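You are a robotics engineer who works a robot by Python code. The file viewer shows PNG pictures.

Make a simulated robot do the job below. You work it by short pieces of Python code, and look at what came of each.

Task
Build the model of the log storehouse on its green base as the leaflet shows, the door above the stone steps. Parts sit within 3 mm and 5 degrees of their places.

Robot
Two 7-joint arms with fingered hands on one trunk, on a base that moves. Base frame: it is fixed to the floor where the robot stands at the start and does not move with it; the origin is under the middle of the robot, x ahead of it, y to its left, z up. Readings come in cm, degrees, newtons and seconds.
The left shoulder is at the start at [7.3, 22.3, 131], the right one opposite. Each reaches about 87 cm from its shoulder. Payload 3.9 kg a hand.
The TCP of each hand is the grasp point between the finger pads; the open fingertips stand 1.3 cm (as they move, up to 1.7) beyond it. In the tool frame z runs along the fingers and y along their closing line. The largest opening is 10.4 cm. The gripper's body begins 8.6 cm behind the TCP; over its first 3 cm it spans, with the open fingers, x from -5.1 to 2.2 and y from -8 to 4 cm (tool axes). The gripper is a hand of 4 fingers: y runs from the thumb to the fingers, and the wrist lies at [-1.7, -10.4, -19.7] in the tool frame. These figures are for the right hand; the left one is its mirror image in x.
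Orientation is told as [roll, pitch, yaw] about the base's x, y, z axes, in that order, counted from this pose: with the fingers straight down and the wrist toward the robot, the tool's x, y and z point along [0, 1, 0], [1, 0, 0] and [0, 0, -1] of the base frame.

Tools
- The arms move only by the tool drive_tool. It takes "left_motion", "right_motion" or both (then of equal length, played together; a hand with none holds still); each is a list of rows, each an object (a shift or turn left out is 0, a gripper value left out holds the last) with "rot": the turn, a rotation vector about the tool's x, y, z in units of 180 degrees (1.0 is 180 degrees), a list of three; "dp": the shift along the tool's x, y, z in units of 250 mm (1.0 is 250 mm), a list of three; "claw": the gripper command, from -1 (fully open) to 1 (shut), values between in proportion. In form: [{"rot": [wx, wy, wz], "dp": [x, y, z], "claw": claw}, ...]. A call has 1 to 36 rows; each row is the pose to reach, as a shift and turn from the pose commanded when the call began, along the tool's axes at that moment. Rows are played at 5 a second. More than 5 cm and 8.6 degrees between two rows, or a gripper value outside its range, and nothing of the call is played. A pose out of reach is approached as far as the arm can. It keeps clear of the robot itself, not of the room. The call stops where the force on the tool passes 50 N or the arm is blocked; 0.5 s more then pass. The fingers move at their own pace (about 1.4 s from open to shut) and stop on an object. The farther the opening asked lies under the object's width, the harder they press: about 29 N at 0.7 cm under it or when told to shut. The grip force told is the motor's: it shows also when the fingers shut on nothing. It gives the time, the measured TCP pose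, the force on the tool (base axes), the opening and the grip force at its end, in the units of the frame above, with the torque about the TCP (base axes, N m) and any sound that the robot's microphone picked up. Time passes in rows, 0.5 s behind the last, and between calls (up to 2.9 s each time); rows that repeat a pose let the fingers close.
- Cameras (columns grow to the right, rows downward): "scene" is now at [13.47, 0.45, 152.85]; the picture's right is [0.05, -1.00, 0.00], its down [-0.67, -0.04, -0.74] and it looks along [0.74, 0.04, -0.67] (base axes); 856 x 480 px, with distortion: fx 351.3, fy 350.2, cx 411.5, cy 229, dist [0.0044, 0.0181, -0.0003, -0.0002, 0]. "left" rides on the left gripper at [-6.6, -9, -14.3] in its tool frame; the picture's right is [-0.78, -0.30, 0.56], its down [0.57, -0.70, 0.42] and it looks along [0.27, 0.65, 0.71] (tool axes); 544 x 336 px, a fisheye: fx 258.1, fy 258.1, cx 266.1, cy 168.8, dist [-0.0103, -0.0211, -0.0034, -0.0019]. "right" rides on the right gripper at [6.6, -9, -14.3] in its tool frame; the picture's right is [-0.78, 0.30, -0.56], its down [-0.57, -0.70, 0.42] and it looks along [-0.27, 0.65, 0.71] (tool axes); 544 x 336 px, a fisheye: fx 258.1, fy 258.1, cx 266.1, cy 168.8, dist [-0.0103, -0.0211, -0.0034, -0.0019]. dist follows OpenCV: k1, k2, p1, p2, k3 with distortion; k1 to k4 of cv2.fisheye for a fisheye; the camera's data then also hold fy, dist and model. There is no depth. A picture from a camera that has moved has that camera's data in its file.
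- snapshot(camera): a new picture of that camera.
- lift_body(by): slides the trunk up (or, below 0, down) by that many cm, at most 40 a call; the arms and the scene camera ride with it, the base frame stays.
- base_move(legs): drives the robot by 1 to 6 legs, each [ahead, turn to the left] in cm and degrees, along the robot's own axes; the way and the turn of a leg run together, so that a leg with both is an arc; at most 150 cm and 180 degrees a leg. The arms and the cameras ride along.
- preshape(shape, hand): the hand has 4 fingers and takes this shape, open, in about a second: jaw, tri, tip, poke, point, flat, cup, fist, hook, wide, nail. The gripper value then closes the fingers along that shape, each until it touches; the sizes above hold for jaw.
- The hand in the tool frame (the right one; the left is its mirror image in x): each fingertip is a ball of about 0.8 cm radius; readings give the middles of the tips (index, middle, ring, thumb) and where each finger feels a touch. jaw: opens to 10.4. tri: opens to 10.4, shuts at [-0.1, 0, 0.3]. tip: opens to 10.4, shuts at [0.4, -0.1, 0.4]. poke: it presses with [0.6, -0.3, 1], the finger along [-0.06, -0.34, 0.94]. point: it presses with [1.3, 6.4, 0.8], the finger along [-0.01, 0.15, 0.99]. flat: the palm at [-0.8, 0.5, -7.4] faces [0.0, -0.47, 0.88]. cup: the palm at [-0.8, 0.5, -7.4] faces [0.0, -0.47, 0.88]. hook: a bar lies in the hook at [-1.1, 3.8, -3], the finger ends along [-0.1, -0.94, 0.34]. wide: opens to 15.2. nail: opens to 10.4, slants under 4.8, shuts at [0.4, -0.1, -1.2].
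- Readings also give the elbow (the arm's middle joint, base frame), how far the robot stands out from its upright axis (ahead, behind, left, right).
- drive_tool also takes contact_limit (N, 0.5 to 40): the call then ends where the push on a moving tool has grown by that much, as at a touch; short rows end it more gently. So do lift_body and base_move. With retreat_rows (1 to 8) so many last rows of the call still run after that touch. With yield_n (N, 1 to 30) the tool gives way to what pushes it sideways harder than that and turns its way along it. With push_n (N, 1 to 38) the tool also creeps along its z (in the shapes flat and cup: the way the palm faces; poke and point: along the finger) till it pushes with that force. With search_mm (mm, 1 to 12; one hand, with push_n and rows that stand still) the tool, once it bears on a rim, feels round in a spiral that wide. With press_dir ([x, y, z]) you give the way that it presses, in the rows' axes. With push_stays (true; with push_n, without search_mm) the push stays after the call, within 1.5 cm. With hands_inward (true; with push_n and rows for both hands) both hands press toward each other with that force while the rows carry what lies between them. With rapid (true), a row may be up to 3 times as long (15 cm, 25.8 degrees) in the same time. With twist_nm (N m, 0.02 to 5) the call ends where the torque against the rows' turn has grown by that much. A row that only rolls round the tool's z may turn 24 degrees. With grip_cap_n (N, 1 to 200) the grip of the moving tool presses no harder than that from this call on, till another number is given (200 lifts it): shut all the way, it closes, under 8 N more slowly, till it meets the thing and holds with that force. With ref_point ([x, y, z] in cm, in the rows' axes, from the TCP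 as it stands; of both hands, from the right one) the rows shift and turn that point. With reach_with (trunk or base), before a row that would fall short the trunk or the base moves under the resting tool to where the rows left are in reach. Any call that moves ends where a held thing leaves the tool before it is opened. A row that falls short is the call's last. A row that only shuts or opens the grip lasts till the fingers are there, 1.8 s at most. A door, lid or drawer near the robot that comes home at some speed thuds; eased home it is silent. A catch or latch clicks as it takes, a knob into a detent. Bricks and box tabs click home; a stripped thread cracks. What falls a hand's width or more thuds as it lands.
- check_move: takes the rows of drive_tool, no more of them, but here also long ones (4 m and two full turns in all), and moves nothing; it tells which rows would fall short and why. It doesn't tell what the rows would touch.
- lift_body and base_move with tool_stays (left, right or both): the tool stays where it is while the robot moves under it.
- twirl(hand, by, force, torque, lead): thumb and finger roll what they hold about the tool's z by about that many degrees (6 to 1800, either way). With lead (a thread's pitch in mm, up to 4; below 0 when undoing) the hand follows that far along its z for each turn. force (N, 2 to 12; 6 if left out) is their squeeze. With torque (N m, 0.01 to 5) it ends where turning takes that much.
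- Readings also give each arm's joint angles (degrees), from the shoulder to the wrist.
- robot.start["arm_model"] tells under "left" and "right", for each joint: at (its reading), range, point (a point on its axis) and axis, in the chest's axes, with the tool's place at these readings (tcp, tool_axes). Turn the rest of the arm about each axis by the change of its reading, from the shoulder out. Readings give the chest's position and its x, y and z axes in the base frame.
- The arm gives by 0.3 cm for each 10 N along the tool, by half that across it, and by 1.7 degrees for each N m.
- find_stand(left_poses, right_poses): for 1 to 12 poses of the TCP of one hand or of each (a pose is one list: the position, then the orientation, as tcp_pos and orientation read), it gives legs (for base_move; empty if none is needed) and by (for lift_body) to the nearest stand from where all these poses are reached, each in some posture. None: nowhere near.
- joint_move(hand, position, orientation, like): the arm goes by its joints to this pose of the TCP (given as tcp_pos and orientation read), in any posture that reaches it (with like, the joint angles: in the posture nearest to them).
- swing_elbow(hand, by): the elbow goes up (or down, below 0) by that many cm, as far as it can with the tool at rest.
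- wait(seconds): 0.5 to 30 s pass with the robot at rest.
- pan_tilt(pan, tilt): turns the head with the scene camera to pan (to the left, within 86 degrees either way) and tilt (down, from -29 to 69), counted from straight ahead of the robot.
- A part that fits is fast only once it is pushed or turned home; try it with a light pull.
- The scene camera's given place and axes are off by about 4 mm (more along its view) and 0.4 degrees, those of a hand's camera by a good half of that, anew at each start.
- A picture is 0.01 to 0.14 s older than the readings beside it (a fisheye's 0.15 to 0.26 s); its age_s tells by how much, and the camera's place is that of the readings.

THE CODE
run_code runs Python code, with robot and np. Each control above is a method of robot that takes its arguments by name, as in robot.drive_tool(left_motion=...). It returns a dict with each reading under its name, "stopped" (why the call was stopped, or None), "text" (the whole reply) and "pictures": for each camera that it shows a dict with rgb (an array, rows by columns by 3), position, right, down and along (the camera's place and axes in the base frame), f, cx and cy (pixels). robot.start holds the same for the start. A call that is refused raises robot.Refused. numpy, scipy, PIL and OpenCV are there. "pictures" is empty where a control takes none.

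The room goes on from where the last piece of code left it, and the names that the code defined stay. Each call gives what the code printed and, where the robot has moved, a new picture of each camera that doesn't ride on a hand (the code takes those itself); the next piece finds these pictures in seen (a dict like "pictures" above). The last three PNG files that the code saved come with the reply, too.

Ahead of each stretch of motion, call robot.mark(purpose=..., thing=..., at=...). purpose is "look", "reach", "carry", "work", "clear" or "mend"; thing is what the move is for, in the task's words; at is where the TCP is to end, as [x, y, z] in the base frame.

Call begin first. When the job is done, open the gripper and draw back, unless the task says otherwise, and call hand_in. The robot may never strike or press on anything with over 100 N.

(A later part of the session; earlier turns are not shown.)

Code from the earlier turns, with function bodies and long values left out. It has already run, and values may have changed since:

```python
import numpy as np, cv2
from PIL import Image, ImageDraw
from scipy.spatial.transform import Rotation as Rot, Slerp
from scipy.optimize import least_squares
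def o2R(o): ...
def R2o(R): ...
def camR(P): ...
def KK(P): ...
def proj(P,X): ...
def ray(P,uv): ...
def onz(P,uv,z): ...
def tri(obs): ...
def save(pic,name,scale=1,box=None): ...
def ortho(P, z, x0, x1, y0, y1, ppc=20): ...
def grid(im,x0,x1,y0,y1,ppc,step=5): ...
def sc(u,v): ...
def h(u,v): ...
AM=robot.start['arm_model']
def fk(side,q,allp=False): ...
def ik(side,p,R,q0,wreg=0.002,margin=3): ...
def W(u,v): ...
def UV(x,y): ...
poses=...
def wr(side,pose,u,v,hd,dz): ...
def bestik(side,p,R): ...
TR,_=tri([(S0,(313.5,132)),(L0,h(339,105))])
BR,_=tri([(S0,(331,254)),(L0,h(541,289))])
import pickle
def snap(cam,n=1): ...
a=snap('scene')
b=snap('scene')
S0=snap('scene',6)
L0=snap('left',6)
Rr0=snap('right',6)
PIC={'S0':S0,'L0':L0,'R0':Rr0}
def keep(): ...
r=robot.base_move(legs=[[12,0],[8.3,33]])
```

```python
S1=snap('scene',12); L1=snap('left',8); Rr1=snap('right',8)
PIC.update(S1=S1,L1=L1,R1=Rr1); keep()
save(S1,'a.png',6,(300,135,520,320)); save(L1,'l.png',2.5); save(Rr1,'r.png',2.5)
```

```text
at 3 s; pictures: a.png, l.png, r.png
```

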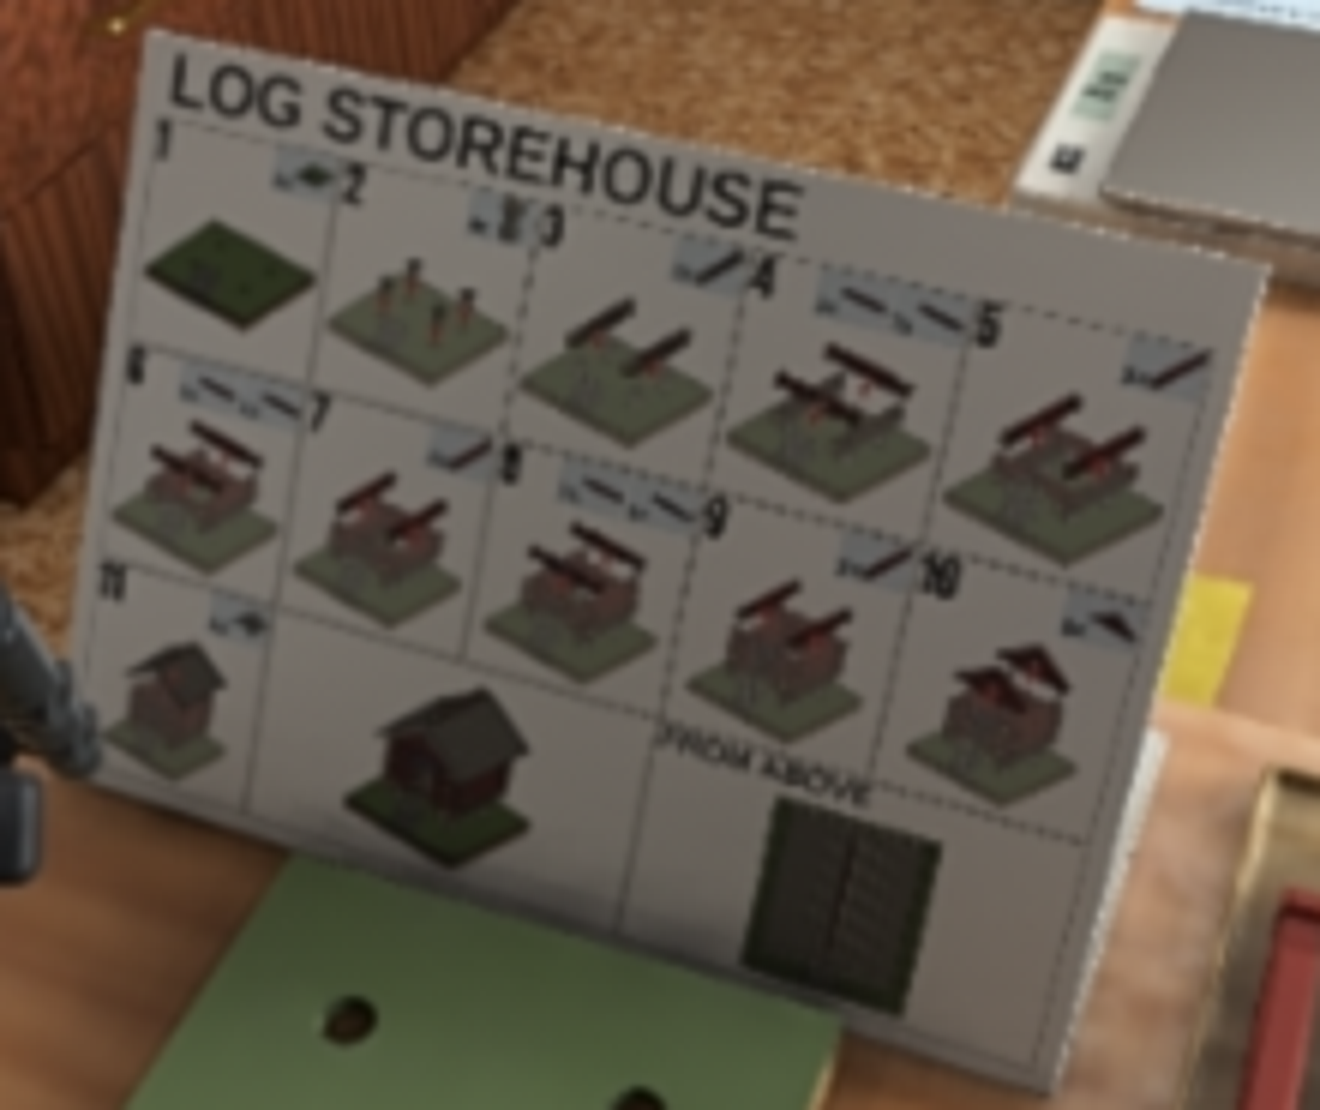

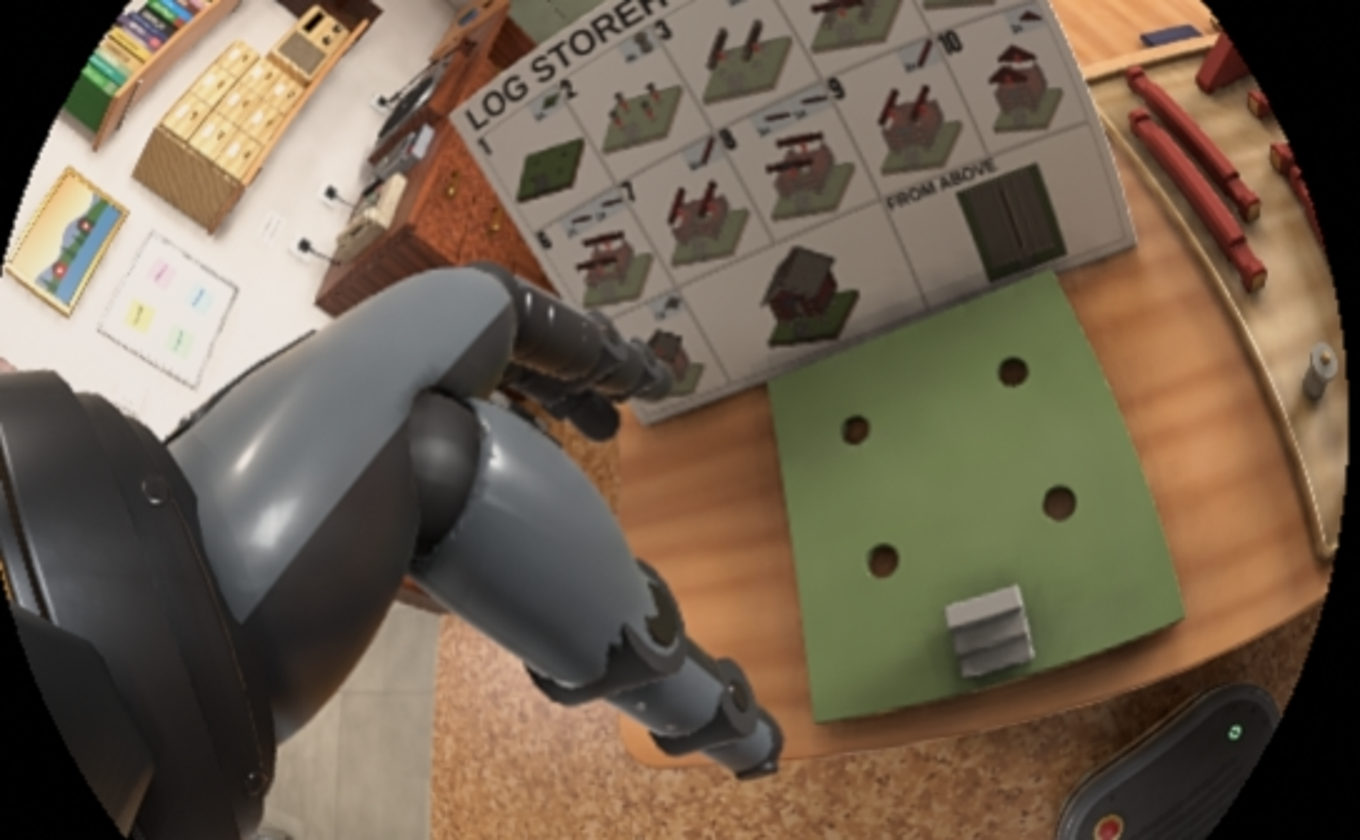

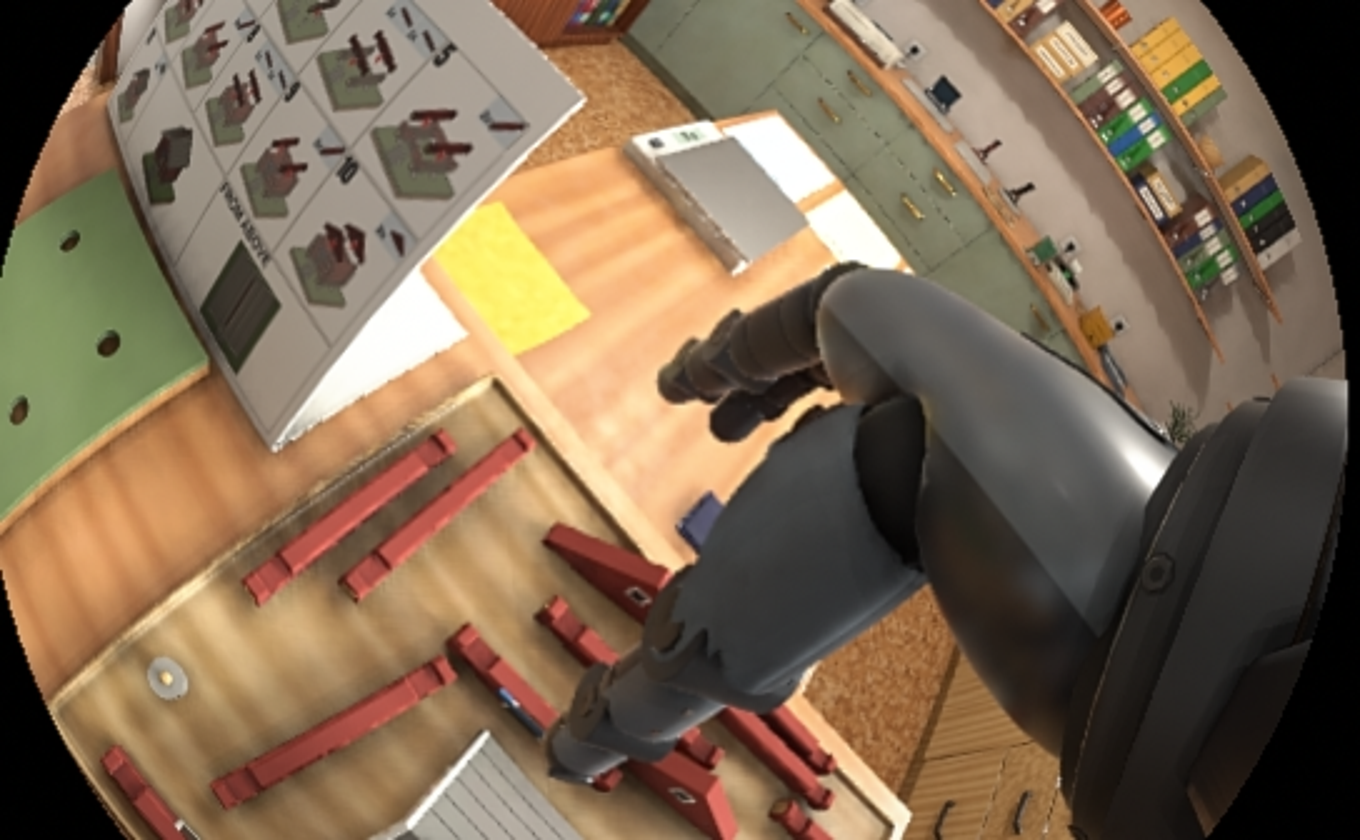

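```python
def z_(u,v,s,box=(0,0)): return np.array([box[0]+(u+.5)/s-.5,box[1]+(v+.5)/s-.5])
sa=lambda u,v:z_(u,v,6,(300,135)); hh=lambda u,v:z_(u,v,2.5)
TL,e=tri([(S1,sa(147,31)),(L1,hh(452,111)),(S0,(113,147))]);print(TL,e)
TR,e=tri([(S1,sa(1272,267)),(Rr1,hh(585,100)),(S0,(313.5,132))]);print(TR,e)
BR,e=tri([(S1,sa(1053,1096)),(Rr1,hh(275,450)),(L1,hh(1137,243))]);print(BR,e)
BL=BR+TL-TR; print(BL, onz(L1,hh(643,427),BR[2]))
for nm,obs in dict(BRh=[(S1,(406,321)),(L1,hh(1013,372)),(Rr1,hh(108,343))],BLh=[(S1,(358.5,305)),(L1,hh(856,430)),(Rr1,hh(69,240))],FRh=[(S1,(389.5,359.5)),(L1,hh(1059,503)),(Rr1,hh(18,410))],FLh=[(S1,(337,341)),(L1,hh(883,560))]).items():
    print(nm,tri(obs))
def rect(P,O,ex,ey,w,hgt,ppc):
    a=(np.arange(int(w*ppc))+.5)/ppc; b=(np.arange(int(hgt*ppc))+.5)/ppc
    B,A=np.meshgrid(b,a,indexing='ij'); X=O+A[...,None]*ex+B[...,None]*ey
    uv=proj(P,X).astype(np.float32); return cv2.remap(P['rgb'],uv[...,0],uv[...,1],cv2.INTER_CUBIC)
ex=(TR-TL); LW=np.linalg.norm(ex); ex/=LW; ey=BR-TR; LH=np.linalg.norm(ey); ey/=LH; print(LW,LH,ex,ey,ex@ey)
save(np.clip(rect(L1,TL,ex,ey,LW,LH,32)*1.5,0,255).astype(np.uint8),'a.png')
```

```text
[ 77.64670146  66.95916418 115.33702293] [array([2.7, 0.5]), array([-3.7,  1.8]), array([1.1, 0.4])]
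[ 88.72731465  27.63717127 114.48355536] [array([ 0.7, -0. ]), array([ 0.6, -1. ]), array([-0.3,  0.8])]
[73.86353794 23.83216789 88.7515528 ] [array([1.9, 0.6]), array([-1.1, -0.4]), array([-1.3, -0.1])]
[62.78292475 63.1541608  89.60502037] [64.09611453 64.26763513 88.7515528 ]
BRh (array([63.5180304 , 34.56754648, 90.721673  ]), [array([1.4, 0. ]), array([-1.1,  0.7]), array([-0.5, -0.3])])
BLh (array([60.64982994, 45.00669999, 90.9059465 ]), [array([1.3, 0.2]), array([-1.2,  0.7]), array([-0.2, -0.2])])
FRh (array([54.92817589, 32.17361565, 90.70592869]), [array([1. , 0.2]), array([-0.5,  0.7]), array([-0.1, -0.5])])
FLh (array([51.64689745, 42.23957341, 92.07108766]), [array([ 1.2, -0.8]), array([-0.6,  1.8])])
40.862299519473446 29.9590698205929 [ 0.27116959 -0.96230495 -0.02088643] [-0.49613612 -0.12700673 -0.85890526] 0.005621634641054073
at 3 s; pictures: a.png
```

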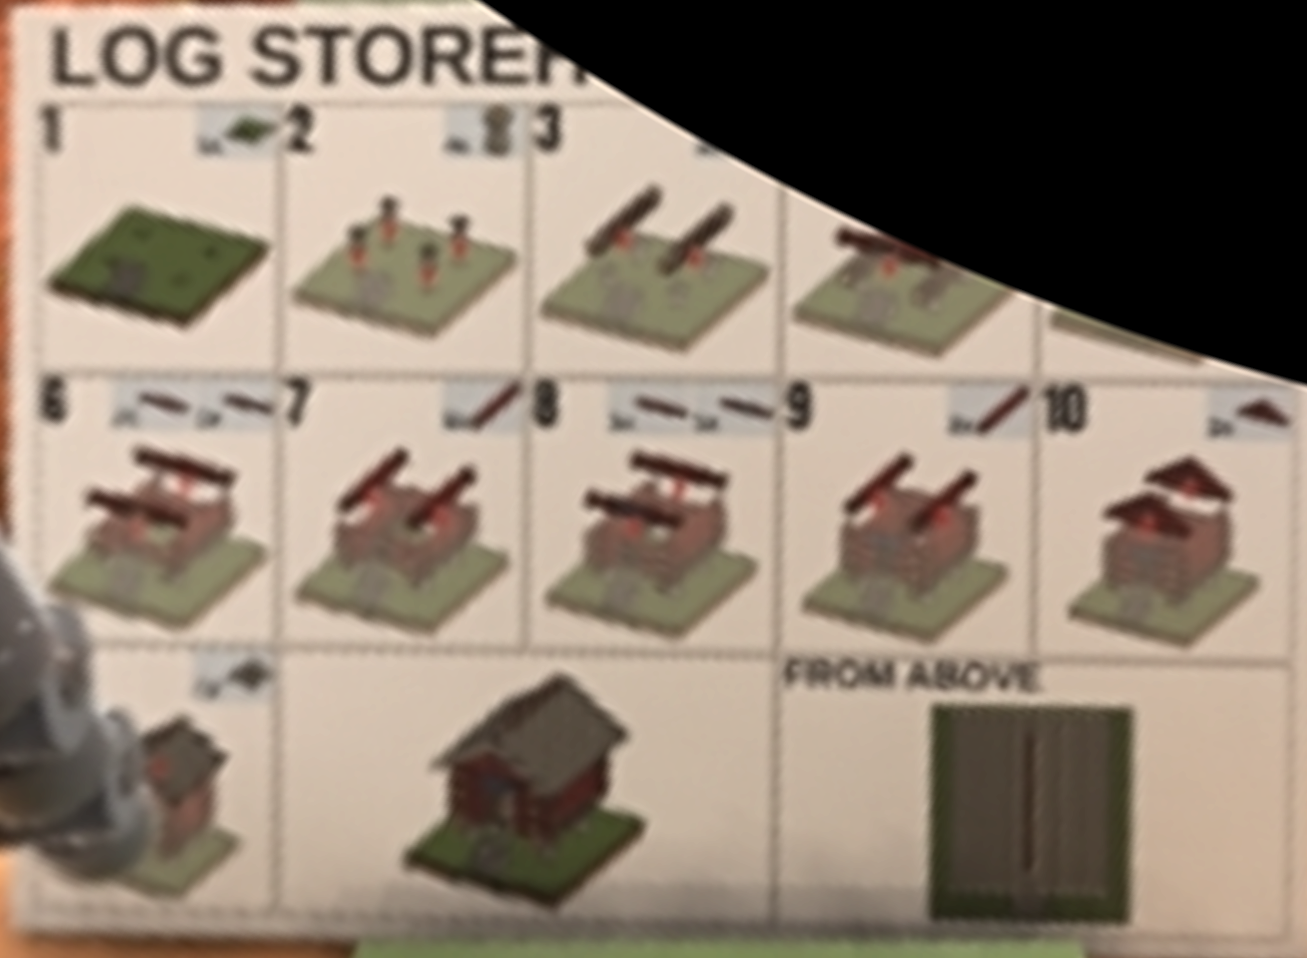

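```python
save(Rr1,'a.png',6,(20,160,230,336)); save(Rr0,'b.png',6,(110,70,300,240)); save(L0,'c.png',6,(250,30,490,200))
```

```text
at 3 s; pictures: a.png, b.png, c.png
```

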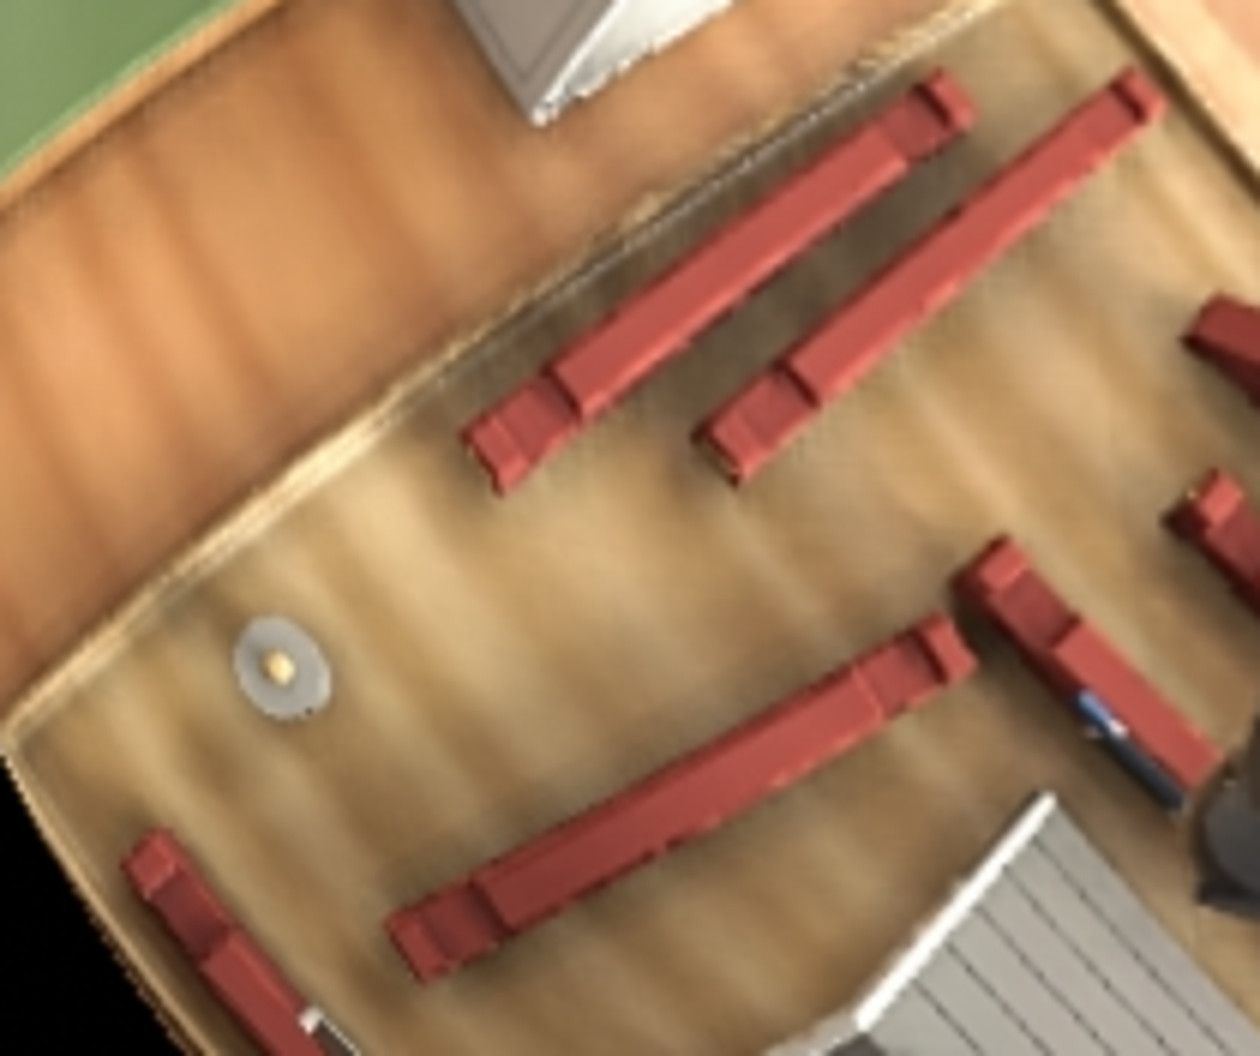

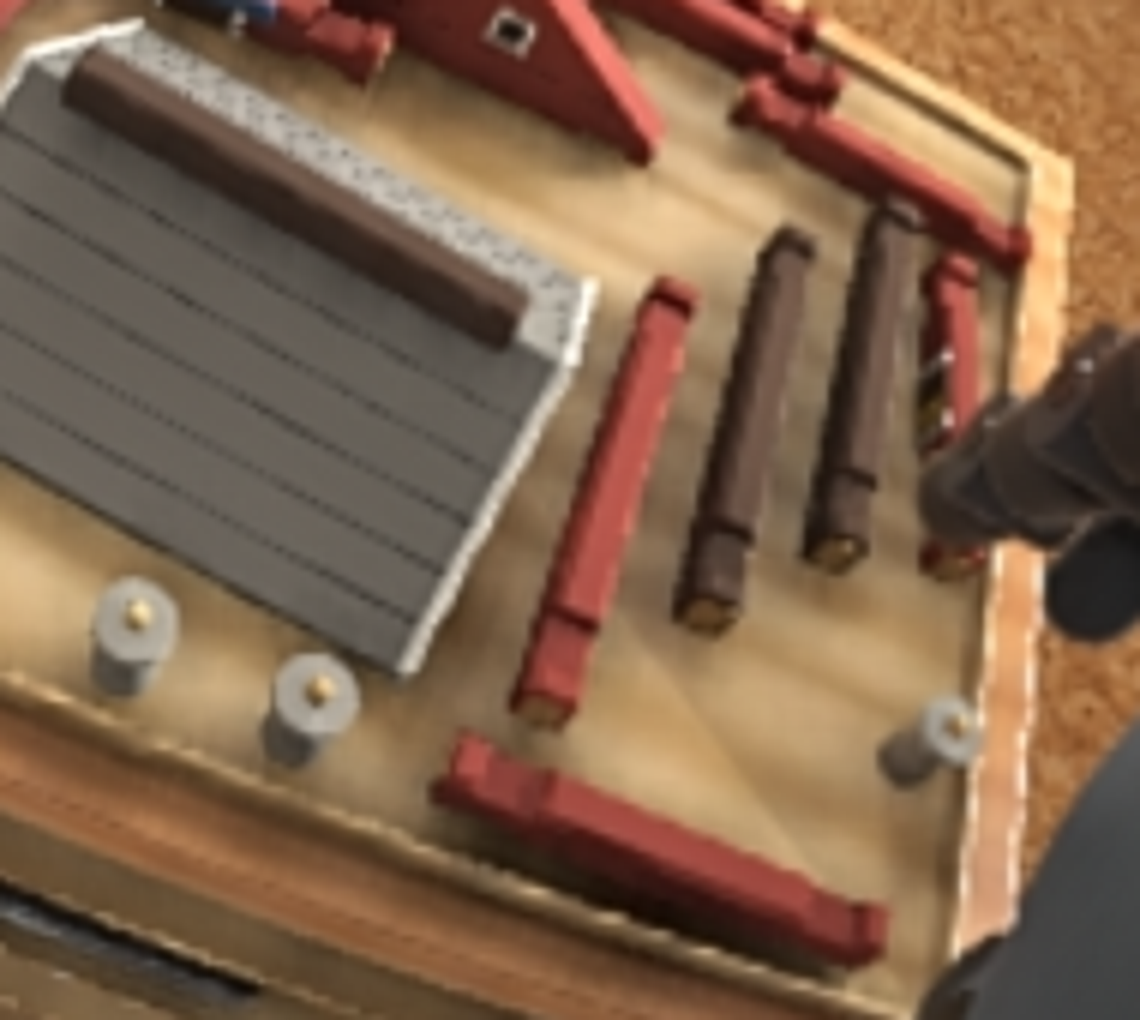

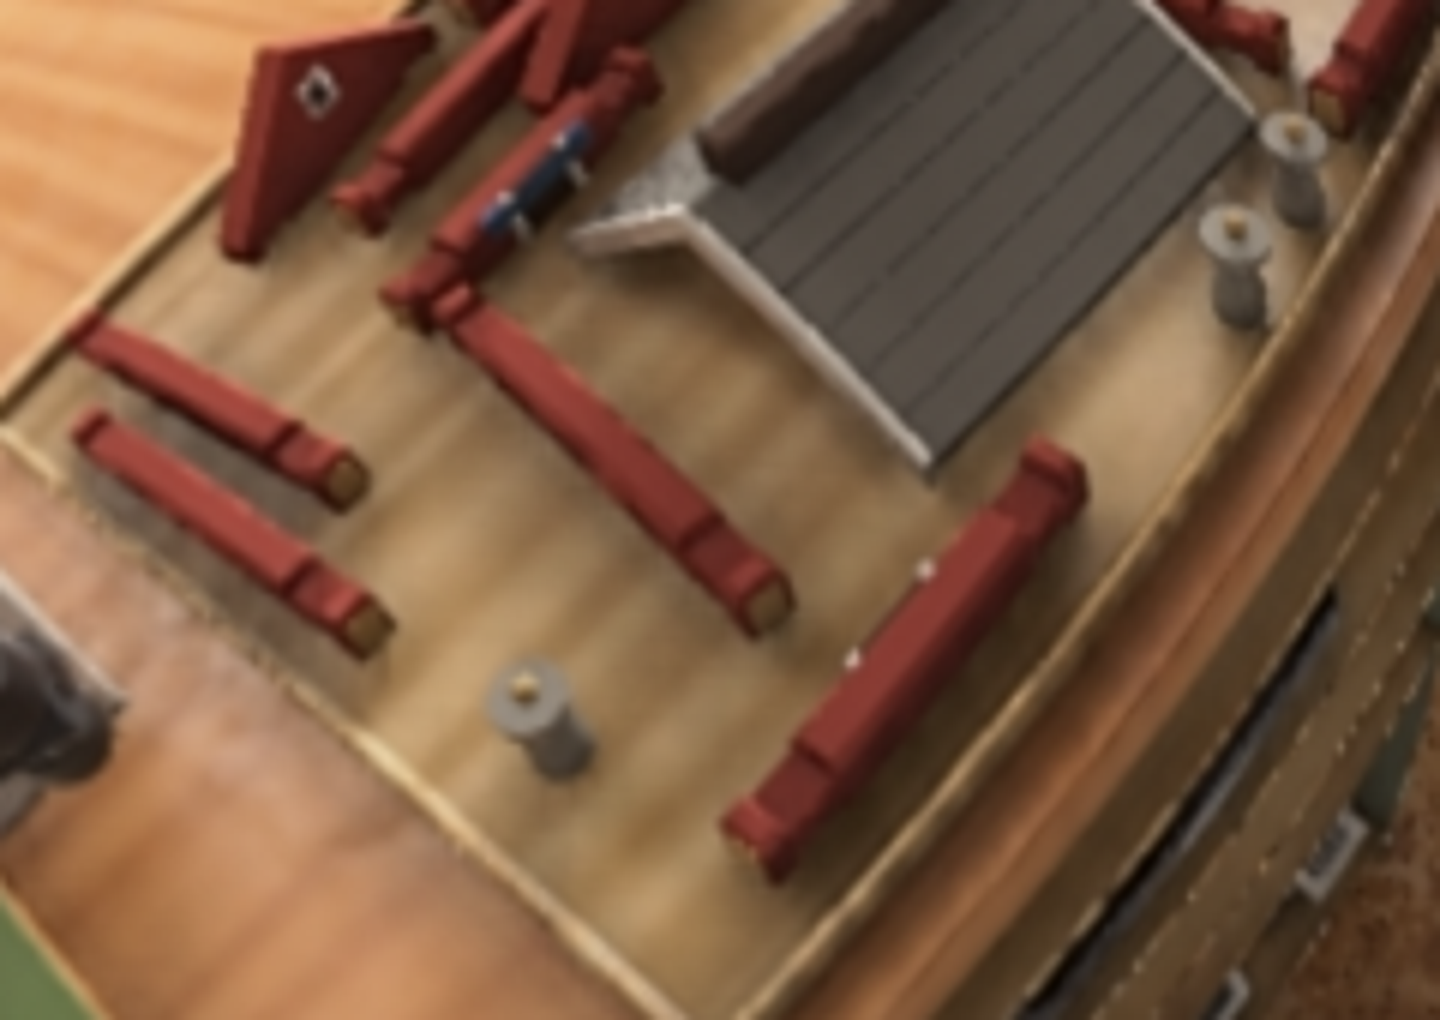

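```python
lib3=r'''
CAMT={'left':dict(p=np.array([-6.6,-9,-14.3])),'right':dict(p=np.array([6.6,-9,-14.3]))}
def camtool(P,pos,ori):
    R=o2R(ori); return R.T@(P['position']-np.array(pos)), camR(P)@R
def fakecam(side,pos,R):
    P=dict(CAMT[side]['P']); P['position']=np.array(pos)+R@CAMT[side]['p']; M=CAMT[side]['M']@R.T
    P['right'],P['down'],P['along']=M; return P
CMD={}; LAST={}; LOG=[]
def meas(side,r=None):
    r=r or LAST['r']; return np.array(r[side+'_tcp_pos'],float),o2R(r[side+'_orientation'])
def sync(side): CMD[side]=meas(side)
def chest():
    r=LAST['r']; return np.array(r['chest position'],float),np.array(r['chest axes'],float).T
def smooth(n,ease=True):
    t=np.arange(1,n+1)/n
    if not ease or n<4: return t
    v=np.minimum(1,np.minimum((np.arange(n)+.7)/2.2,(n-np.arange(n)-.3)/2.2)); return np.cumsum(v)/v.sum()
def dense(p0,R0_,way,rnd=3.0):
    # way: list of (pos,R or None); corners rounded; returns dense samples
    pts=[np.array(p0,float)]+[np.array(w[0],float) for w in way]; Rs=[R0_]
    for w in way: Rs.append(Rs[-1] if w[1] is None else w[1])
    PP=[];RR=[];II=[]
    for i in range(len(pts)-1):
        rv=Rot.from_matrix(Rs[i+1]@Rs[i].T).as_rotvec()
        L=max(np.linalg.norm(pts[i+1]-pts[i]),np.degrees(np.linalg.norm(rv))*0.58,0.05); n=max(2,int(L/0.1))
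        t=np.arange(n)/n
        PP.append(pts[i]+t[:,None]*(pts[i+1]-pts[i])); RR.append((Rot.from_rotvec(t[:,None]*rv)*Rot.from_matrix(Rs[i])).as_quat()); II.append(i+t)
    PP=np.vstack(PP+[pts[-1][None]]); Q=np.vstack(RR+[Rot.from_matrix(Rs[-1]).as_quat()[None]]); II=np.r_[np.concatenate(II),len(pts)-1]
    for i in range(1,len(Q)):
        if Q[i]@Q[i-1]<0: Q[i]=-Q[i]
    if rnd>0 and len(way)>1:
        k=int(rnd/0.1); P2=PP.copy(); Q2=Q.copy(); N=len(PP)
        for i in range(N):
            m=min(k,i,N-1-i); P2[i]=PP[i-m:i+m+1].mean(0); Q2[i]=Q[i-m:i+m+1].mean(0)
        PP,Q=P2,Q2/np.linalg.norm(Q2,axis=1)[:,None]
    return PP,Q,II
def plan(side,way,step=4.2,astep=7.8,n=None,rnd=3.0,ease=True):
    p0,R0_=CMD[side]; PP,Q,II=dense(p0,R0_,way,rnd)
    RQ=Rot.from_quat(Q); da=np.degrees((RQ[1:]*RQ[:-1].inv()).magnitude()); dl=np.linalg.norm(np.diff(PP,axis=0),axis=1)
    s=np.r_[0,np.cumsum(np.maximum(np.maximum(dl/step,da/astep),1e-9))]
    if n is None:
        n=max(1,int(np.ceil(s[-1])))
        while np.diff(np.r_[0,smooth(n,ease)]).max()*s[-1]>1.0001: n+=1
    t=smooth(n,ease)*s[-1]; t[-1]=s[-1]
    P=np.stack([np.interp(t,s,PP[:,k]) for k in range(3)],1); q=np.stack([np.interp(t,s,Q[:,k]) for k in range(4)],1)
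    return [(P[i],Rot.from_quat(q[i]).as_matrix()) for i in range(n)],np.interp(t,s,II)
def torows(side,ps,claw=None):
    p0,R0_=CMD[side]; rows=[]
    for i,(p,R) in enumerate(ps):
        d={'dp':(R0_.T@(p-p0)/25).tolist(),'rot':(Rot.from_matrix(R0_.T@R).as_rotvec()/np.pi).tolist()}
        c=claw[i] if isinstance(claw,(list,np.ndarray)) else claw
        if c is not None: d['claw']=float(c)
        rows.append(d)
    return rows
def brief(r,side='right'):
    print('t',r['time'],'stop',r['stopped'],'|',side,r[side+'_tcp_pos'],r[side+'_orientation'],'F',r[side+'_wrist_force'],'T',r[side+'_torque'],'w',r[side+'_grip_width'],'f',r[side+'_finger_force'])
    print('   q',r[side+'_joint angles'],'elbow',r[side+'_elbow'],'tips',r[side+'_fingertips'],'chest z',r['chest position'][2])
    known=set(robot.start.keys())
    for ln in r['text'].split('\n'):
        if ln.split(':')[0] not in known: print('   >',ln)
def drive(right=None,left=None,rclaw=None,lclaw=None,quiet=False,**kw):
    a={}
    if right is not None: a['right_motion']=torows('right',right,rclaw)
    if left is not None: a['left_motion']=torows('left',left,lclaw)
    r=robot.drive_tool(**a,**kw); LAST['r']=r
    for side,ps in (('right',right),('left',left)):
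        if ps is None: continue
        CMD[side]=ps[-1]; p,R=meas(side); dp=p-ps[-1][0]; dr=np.degrees(Rot.from_matrix(R@ps[-1][1].T).as_rotvec())
        if not quiet: brief(r,side); print('   meas-cmd',dp.round(2),dr.round(2))
        if r['stopped'] or any(k in kw for k in ('push_n','yield_n')) or np.linalg.norm(dp)>0.6:
            sync(side); print('   (synced)')
        else: LOG.append((side,dp,dr))
    return r
def check(side,ps):
    r=robot.check_move(**{side+'_motion':torows(side,ps)}); print('check:',r['text']); return r
def cl(w): return 1-2*w/10.4
'''
exec(lib3); open('lib3.py','w').write(lib3)
LAST['r']=r
for side,Pp in (('left',L1),('right',Rr1)):
    p,M=camtool(Pp,r[side+'_tcp_pos'],r[side+'_orientation']); print(side,p,M.round(4).tolist())
    p,M=camtool({'left':L0,'right':Rr0}[side],robot.start[side+'_tcp_pos'],robot.start[side+'_orientation']); print(side,p,M.round(4).tolist())
    CAMT[side].update(M=M,P={k:v for k,v in Pp.items() if k!='rgb'}); sync(side)
site=np.array([57.7,38.5,96.]); C=np.array([32,52,111.])
def f(x):
    R=o2R([0,x[0],x[1]]); Pf=fakecam('left',C-R@CAMT['left']['p'],R); return proj(Pf,site)-[405,150]
s=least_squares(f,[-30,0]); R=o2R([0,*s.x]); pL=C-R@CAMT['left']['p']; print(s.x,pL,UV(*pL[:2]))
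print('tips',[(pL+R@np.array(t)).round(1) for t in r['left_fingertips']],'wrist',pL+R@np.array([1.7,-10.4,-19.7]))
Pf=fakecam('left',pL,R); print(proj(Pf,[[43.4,46.4,90],[48.5,24.7,90],[71,31,90],[65,52,90],[57,38,110],[51.8,42.5,92]]).round())
ps,_=plan('left',[(pL,R)]); print(len(ps)); check('left',ps)
cp,cR=chest(); q,e=ik('left',cR.T@(pL-cp),cR.T@R,np.array(r['left_joint angles'])); print(q,e,cp+cR@fk('left',q,True)[2][3])
```

```text
left [ -6.46279759  -8.93678397 -14.31442418] [[-0.7758, -0.2958, 0.5573], [0.573, -0.7002, 0.426], [0.2641, 0.6498, 0.7127]]
left [ -6.58  -8.94 -14.22] [[-0.776, -0.2968, 0.5565], [0.5727, -0.7011, 0.4247], [0.2641, 0.6483, 0.7141]]
right [  6.51721024  -8.93263515 -14.39      ] [[-0.777, 0.2932, -0.5571], [-0.5699, -0.7036, 0.4245], [-0.2675, 0.6473, 0.7138]]
right [  6.55422968  -9.04145305 -14.3       ] [[-0.775, 0.2973, -0.5576], [-0.5744, -0.6993, 0.4255], [-0.2634, 0.65, 0.7128]]
[-34.53259166 -13.81497948] [ 48.64756266  54.70296439 104.32147913] [60.5801946  41.09792803]
tips [array([ 53.2,  52.4, 107.4]), array([ 53.9,  54.5, 107.4]), array([ 54.3,  56.9, 107.7]), array([ 43.9,  55.9, 100.8])] wrist [ 29.889401    61.06625397 114.65491597]
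[[456. 286.]
 [517. 131.]
 [403. 141.]
 [329. 232.]
 [346.  47.]
 [426. 210.]]
10
check: every row is in reach
left fingertips at the last pose, as now bent (base frame): [[53.2, 52.4, 107.5], [53.9, 54.6, 107.5], [54.2, 57.0, 107.8], [43.8, 56.0, 100.9]]
[  6.55456276   2.88107509  31.67008065 117.35940857  66.59386997
 -90.04772389 -53.64641403] 0.00215012723480996 [ 16.98544207  30.52860309 102.58769296]
at 3 s; pictures: scene
```

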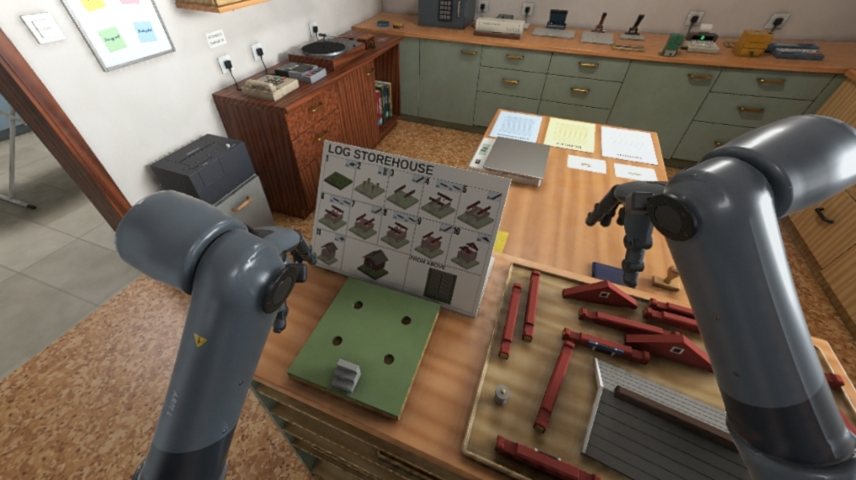

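```python
C=np.array([31,55,111.])
s=least_squares(f,[-30,0]); RL=o2R([0,*s.x]); pL=C-RL@CAMT['left']['p']; print(s.x,pL)
robot.mark(purpose='look',thing='parts tray and green base',at=LAST['r']['right_tcp_pos'])
r=robot.pan_tilt(pan=-25,tilt=53); LAST['r']=r
robot.mark(purpose='reach',thing='first stone post',at=[60.6,11.8,92.5])
r=robot.preshape(shape='tri',hand='right'); LAST['r']=r; brief(r)
pr,_=plan('right',[([60.8,11.9,99.5],o2R([0,0,33]))],n=11); pl,_=plan('left',[(pL,RL)],n=11)
r=drive(right=pr,left=pl,rclaw=cl(4.2))
S2=snap('scene',4); L2=snap('left',4); R2=snap('right',4); PIC.update(S2=S2,L2=L2,R2=R2); keep()
save(L2,'l.png',2.5); save(R2,'r.png',2.5)
```

```text
[-36.36778506 -18.0350132 ] [ 47.99713025  56.40684204 104.82194539]
t 5.4 stop None | right [77.28, 6.91, 116.57] [0.0, 0.0, 32.9] F [0.4, -0.3, 0.3] T [-0.01, -0.02, 0.01] w 10.38 f 0.0
   q [19.3, 33.1, 0.3, 133.5, 30.7, -109.7, 27.4] elbow [56.67, -18.4, 109.54] tips [[1.19, 5.93, 0.28], [-1.1, 6.01, 0.43], [-3.06, -0.68, -5.12], [-0.06, -5.99, 0.12]] chest z 130.93
t 8.2 stop None | right [60.9, 11.79, 99.39] [0.0, 0.0, 32.8] F [-0.7, -0.4, 0.0] T [-0.02, 0.02, -0.01] w 4.24 f 0.1
   q [-10.7, 27.3, -36.6, 142.1, -9.3, -88.6, 41.0] elbow [41.35, -24.25, 104.6] tips [[0.88, 2.9, 0.4], [-1.07, 2.89, 0.3], [-2.9, -0.66, -5.42], [0.11, -3.01, 0.27]] chest z 131.03
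   > left joints allow a turn about the tool's z of: [150.0, -100.0]
   > right joints allow a turn about the tool's z of: [60.0, -270.0]
   meas-cmd [ 0.1  -0.11 -0.11] [ 0.   0.  -0.2]
t 8.2 stop None | left [47.85, 56.58, 104.85] [0.1, -36.7, -18.3] F [-0.8, -0.1, 0.3] T [-0.03, -0.03, 0.0] w 10.41 f 0.1
   q [2.2, 19.5, 27.0, 111.0, 84.2, -81.4, -54.6] elbow [10.87, 36.08, 104.22] tips [[-1.17, 5.83, 0.31], [1.07, 5.99, 0.37], [3.49, 6.0, 0.02], [-0.02, -6.02, 0.11]] chest z 131.03
   > left joints allow a turn about the tool's z of: [150.0, -100.0]
   > right joints allow a turn about the tool's z of: [60.0, -270.0]
   meas-cmd [-0.15  0.17  0.03] [-0.03 -0.34 -0.21]
at 8 s; pictures: scene, l.png, r.png
```

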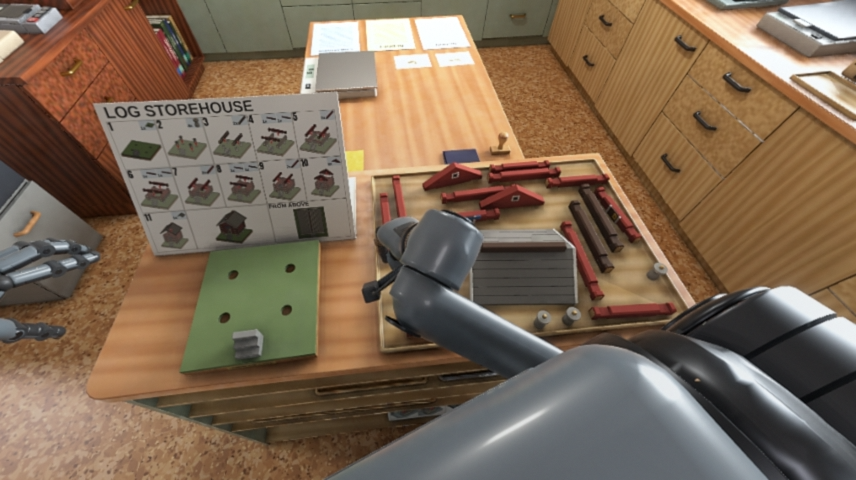

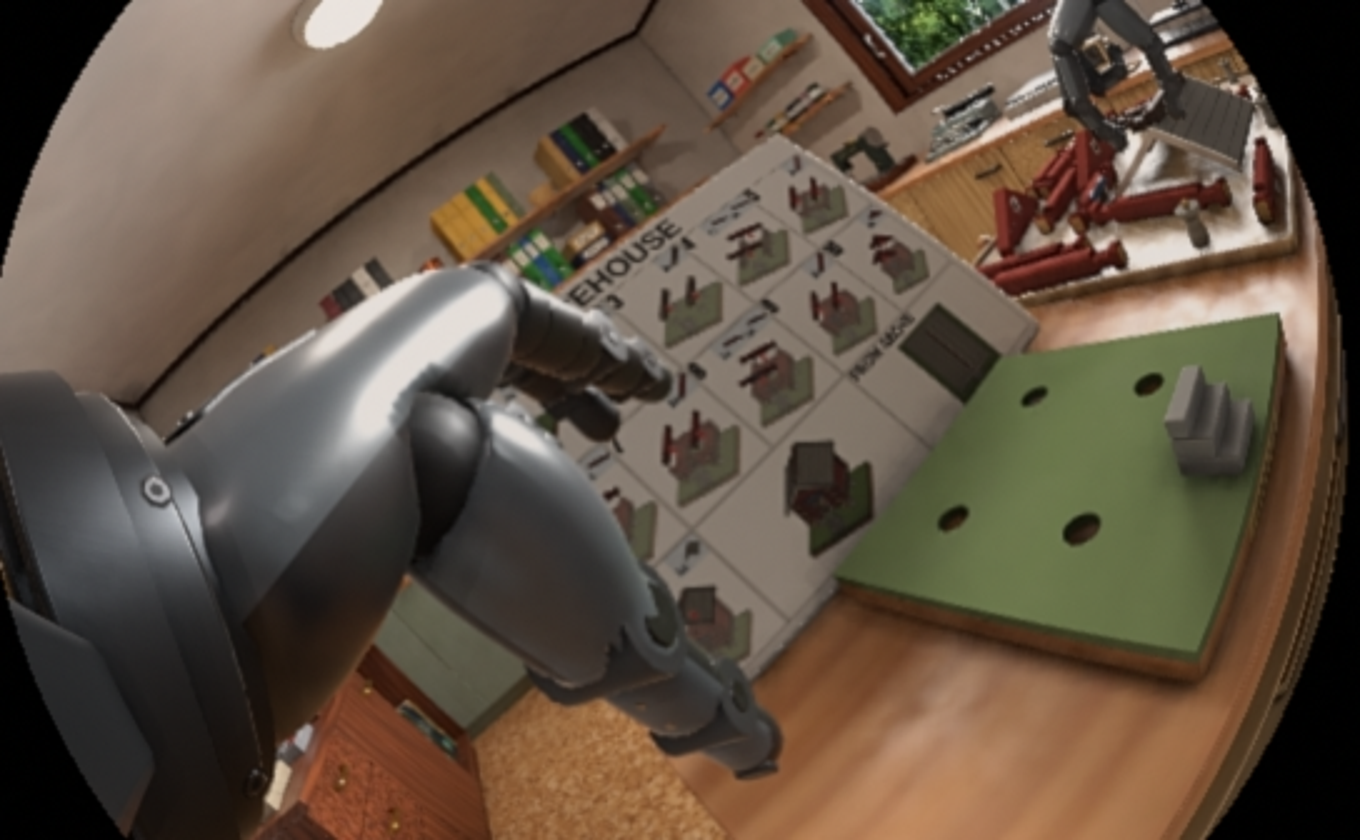

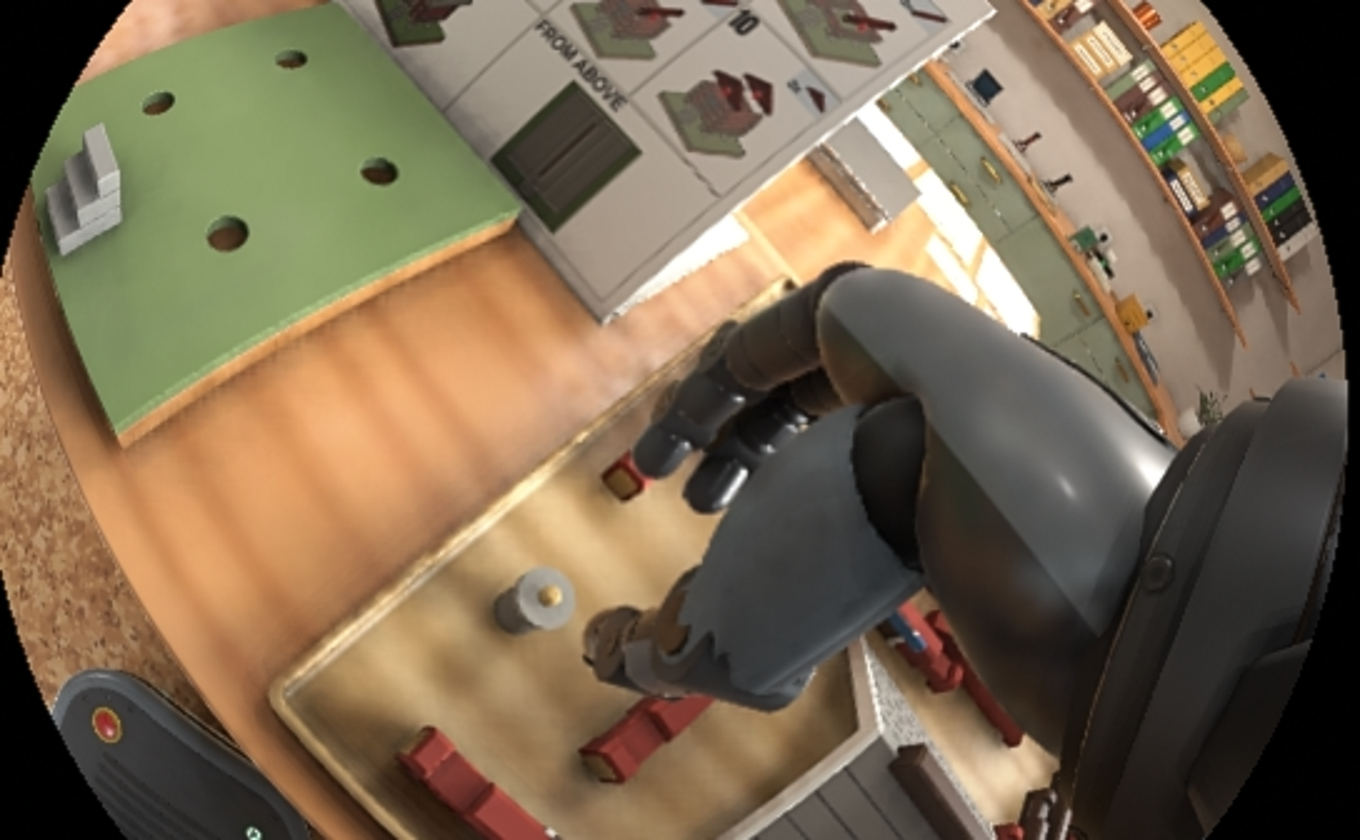

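```python
lib4=r'''
from scipy.ndimage import map_coordinates, gaussian_filter1d
def adj(P,d):
    # d: 3 shift (cm) + 3 turn (deg), in the camera's axes
    M=camR(P); Q=dict(P); Q['position']=P['position']+M.T@np.asarray(d[:3])
    M2=Rot.from_rotvec(np.radians(d[3:6])).as_matrix().T@M; Q['right'],Q['down'],Q['along']=M2; return Q
MOUNT={'S':np.zeros(6),'L':np.zeros(6),'R':np.zeros(6)}; PADJ={}
def cam(name,own=True):
    d=MOUNT[name[0]]+(PADJ.get(name,0) if own else 0); return adj(PIC[name],d)
def Rz(a): return Rot.from_euler('z',a,degrees=True).as_matrix()
def feat(rgb,kind):
    a=rgb.astype(np.float32)
    if kind=='green': return a[...,1]-a[...,0]
    if kind=='red': return a[...,0]-a[...,1]
    if kind=='redn': return 100*(a[...,0]-a[...,1])/(a[...,0]+a[...,1]+20)
    if kind=='grey': return -(a[...,0]-a[...,2])
    if kind=='lum': return a@np.array([.3,.59,.11],np.float32)
def samp(F,uv): return map_coordinates(F,[uv[...,1],uv[...,0]],order=1,mode='nearest')
def findedge(F,uv,n,rng=3,sign=0,thr=3):
    # F: 2D array or list of them; n: unit normals; sign -1: F falls along n
    t=np.arange(-rng-1.5,rng+1.51,.25); pts=uv[:,None]+t[None,:,None]*n[:,None]
    tg=np.stack([-n[:,1],n[:,0]],1)[:,None]
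    Fs=F if isinstance(F,list) else [F]
    gs=[gaussian_filter1d(sum(samp(f,pts+k*tg) for k in(-.7,0,.7))/3,2.4,axis=1,order=1,mode='nearest')*4 for f in Fs]
    g=np.sqrt(sum(x*x for x in gs)) if sign==0 else gs[0]*sign
    g=g.copy(); w=np.exp(-.5*(t/(1.5*rng))**2); i=np.argmax((g*w)[:,6:-6],1)+6; k=np.arange(len(i))
    for it in range(3):
        i=np.where(g[k,i+1]>g[k,i],np.minimum(i+1,len(t)-3),np.where(g[k,i-1]>g[k,i],np.maximum(i-1,2),i))
    a,b,c=g[k,i-1],g[k,i],g[k,i+1]; off=np.clip(.5*(a-c)/np.minimum(a-2*b+c,-1e-6),-1,1)
    d=t[i]+off*.25; ok=(b>thr)&(b>=a)&(b>=c)&(np.abs(d)<rng)
    return uv+d[:,None]*n,ok,b
def inimg(P,uv,m=3):
    H,Wd=P['rgb'].shape[:2]; ok=(uv[:,0]>m)&(uv[:,0]<Wd-m)&(uv[:,1]>m)&(uv[:,1]<H-m)
    if P['model']=='fisheye': ok&=np.hypot(uv[:,0]-P['cx'],uv[:,1]-P['cy'])<258
    return ok
def overlay(P,curves,name,scale=4,box=None,pts=None,gain=1.0,pad=20,ret=False):
    if box is None:
        u=np.vstack([proj(P,c) for c in curves]); H,Wd=P['rgb'].shape[:2]
        box=(int(max(0,u[:,0].min()-pad)),int(max(0,u[:,1].min()-pad)),int(min(Wd,u[:,0].max()+pad)),int(min(H,u[:,1].max()+pad)))
    a=P['rgb'] if gain==1 else (255*(P['rgb']/255.)**(1/gain)).astype(np.uint8)
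    im=Image.fromarray(a).crop(box); im=im.resize((int(im.width*scale),int(im.height*scale)),Image.BICUBIC); D=ImageDraw.Draw(im)
    T=lambda u:(u-np.array(box[:2])+.5)*scale-.5
    for c in curves:
        u=T(proj(P,c))
        if len(u)>1: D.line([tuple(x) for x in u],fill=(0,255,255),width=1)
        else: D.ellipse([u[0,0]-2,u[0,1]-2,u[0,0]+2,u[0,1]+2],outline=(0,255,255))
    if pts is not None:
        for u in T(np.asarray(pts)): D.ellipse([u[0]-1,u[1]-1,u[0]+1,u[1]+1],fill=(255,255,0))
    if name: im.save(name)
    if ret: return im
def mosaic(ims,name,w=1500):
    x=y=hm=0; pos=[]
    for im in ims:
        if x+im.width>w and x>0: x=0;y+=hm+4;hm=0
        pos.append((x,y)); x+=im.width+4; hm=max(hm,im.height)
    M=Image.new('RGB',(max(p[0]+i.width for p,i in zip(pos,ims)),y+hm))
    for p,im in zip(pos,ims): M.paste(im,p)
    M.save(name)
def circ(c,r,n=32,R=np.eye(3)):
    a=np.linspace(0,2*np.pi,n+1); return np.asarray(c)+(np.stack([np.cos(a),np.sin(a),0*a],1)*r)@R.T
def seg(a,b,n=12): return np.asarray(a,float)+np.linspace(0,1,n)[:,None]*(np.asarray(b,float)-np.asarray(a,float))
# base model: x,y,z,yaw,half spacing along, across, hole r, front, back, half width, offset
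def basept(B):
    x,y,z,yaw,a,b,r,fr,bk,hw=B; X=[];N=[];ID=[]
    an=np.arange(20)*2*np.pi/20; u=np.stack([np.cos(an),np.sin(an),0*an],1)
    for k,(i,j) in enumerate([(-1,1),(-1,-1),(1,1),(1,-1)]):
        X.append(np.array([i*a,j*b,0])+r*u); N.append(-u); ID+=[k]*20
    t=np.linspace(.04,.96,24)[:,None]
    for k,(p,q,nn) in enumerate([((-fr,hw),(-fr,-hw),(-1,0)),((bk,hw),(bk,-hw),(1,0)),((-fr,hw),(bk,hw),(0,1)),((-fr,-hw),(bk,-hw),(0,-1))]):
        X.append(np.array([*p,0])+t*(np.array([*q,0])-np.array([*p,0]))); N.append(np.tile([*nn,0],(24,1))); ID+=[4+k]*24
    X=np.vstack(X);N=np.vstack(N); R=Rz(yaw); return X@R.T+[x,y,z],N@R.T,np.array(ID)
def imgnormal(P,X,N,Tg=None):
    if Tg is None: Tg=np.cross(N,[0,0,1.])
    u=proj(P,X); t=proj(P,X+.02*Tg)-u; t/=np.linalg.norm(t,axis=1)[:,None]+1e-12; n=np.stack([-t[:,1],t[:,0]],1)
    s=np.sign(((proj(P,X+.02*N)-u)*n).sum(1)); return u,n*s[:,None]
def baseobs(P,B,rng=3,skip=()):
    X,N,ID=basept(B); u,n=imgnormal(P,X,N); F=feat(P['rgb'],'green')
    e,ok,g=findedge(F,u,n,rng,-1,3); ok&=inimg(P,u)&(samp(F,e-2*n)>6)&(samp(F,e+2*n)<3)&~np.isin(ID,skip)
    i=np.where(ok)[0]; return i,e[i],n[i]
def basecurves(B):
    X,N,ID=basept(B); return [np.vstack([X[ID==k],X[ID==k][:1]]) if k<4 else X[ID==k] for k in range(8)]
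'''
exec(lib4); open('lib4.py','w').write(lib4)
# rough points
PT={'FL':[('S1',(337,341)),('L1',hh(883,560)),('S2',(224.5,317.5)),('L2',hh(1082,529)),('R2',hh(157,103))],
'FR':[('S1',(389.5,359.5)),('L1',hh(1059,503)),('R1',hh(18,410)),('S2',(286.5,310)),('L2',hh(1149,384)),('R2',hh(227,233))],
'BL':[('S1',(358.5,305)),('L1',hh(856,430)),('R1',hh(69,240)),('S2',(233.5,274.5)),('L2',hh(954,519)),('R2',hh(291,59))],
'BR':[('S1',(406,321)),('L1',hh(1013,372)),('R1',hh(108,343)),('S2',(290,268)),('L2',hh(1035,396)),('R2',hh(379,171))],
'cFL':[('L1',hh(814,720)),('L2',hh(1198,655)),('S2',(180.5,371))],
'cFR':[('L1',hh(1184,613)),('L2',hh(1279,314)),('R2',hh(117,433)),('S2',(318,354))],
'cBR':[('L1',hh(1055,270)),('R2',hh(519,211)),('S2',(320,241))],
'cBL':[('L1',hh(768,379)),('L2',hh(836,577)),('S2',(210,251))]}
for k,o in PT.items():
    X,e=tri([(PIC[n],np.array(uv)) for n,uv in o]); print(k,X.round(2),np.array(e).tolist())
```

```text
FL [51.94 42.73 90.8 ] [[1.4, 0.2], [-1.3, 2.0], [0.1, 1.3], [-1.5, -0.7], [1.2, -0.8]]
FR [54.89 32.2  90.67] [[0.7, 0.4], [-0.7, 1.1], [-0.3, -0.5], [0.5, 1.2], [-1.1, -0.4], [1.2, -0.5]]
BL [60.61 45.04 90.8 ] [[1.1, 0.5], [-1.2, 1.2], [-0.3, 0.1], [0.1, 1.0], [-1.8, -0.7], [1.0, -0.1]]
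BR [63.48 34.56 90.75] [[1.4, 0.1], [-1.0, 0.8], [-0.6, -0.2], [0.5, 1.3], [-1.4, -0.2], [0.7, -0.2]]
cFL [42.43 45.73 90.51] [[-0.0, 1.4], [-3.3, -0.6], [0.6, 1.0]]
cFR [48.14 24.5  90.21] [[0.7, 1.6], [-0.4, -0.1], [2.0, -0.8], [-0.6, 0.5]]
cBR [70.57 30.57 91.02] [[-0.3, 0.6], [1.7, -0.7], [0.1, 0.8]]
cBL [65.4  51.92 90.65] [[-0.4, 1.5], [-2.9, -1.0], [2.1, 0.8]]
at 8 s; pictures: none, as the robot has not moved
```

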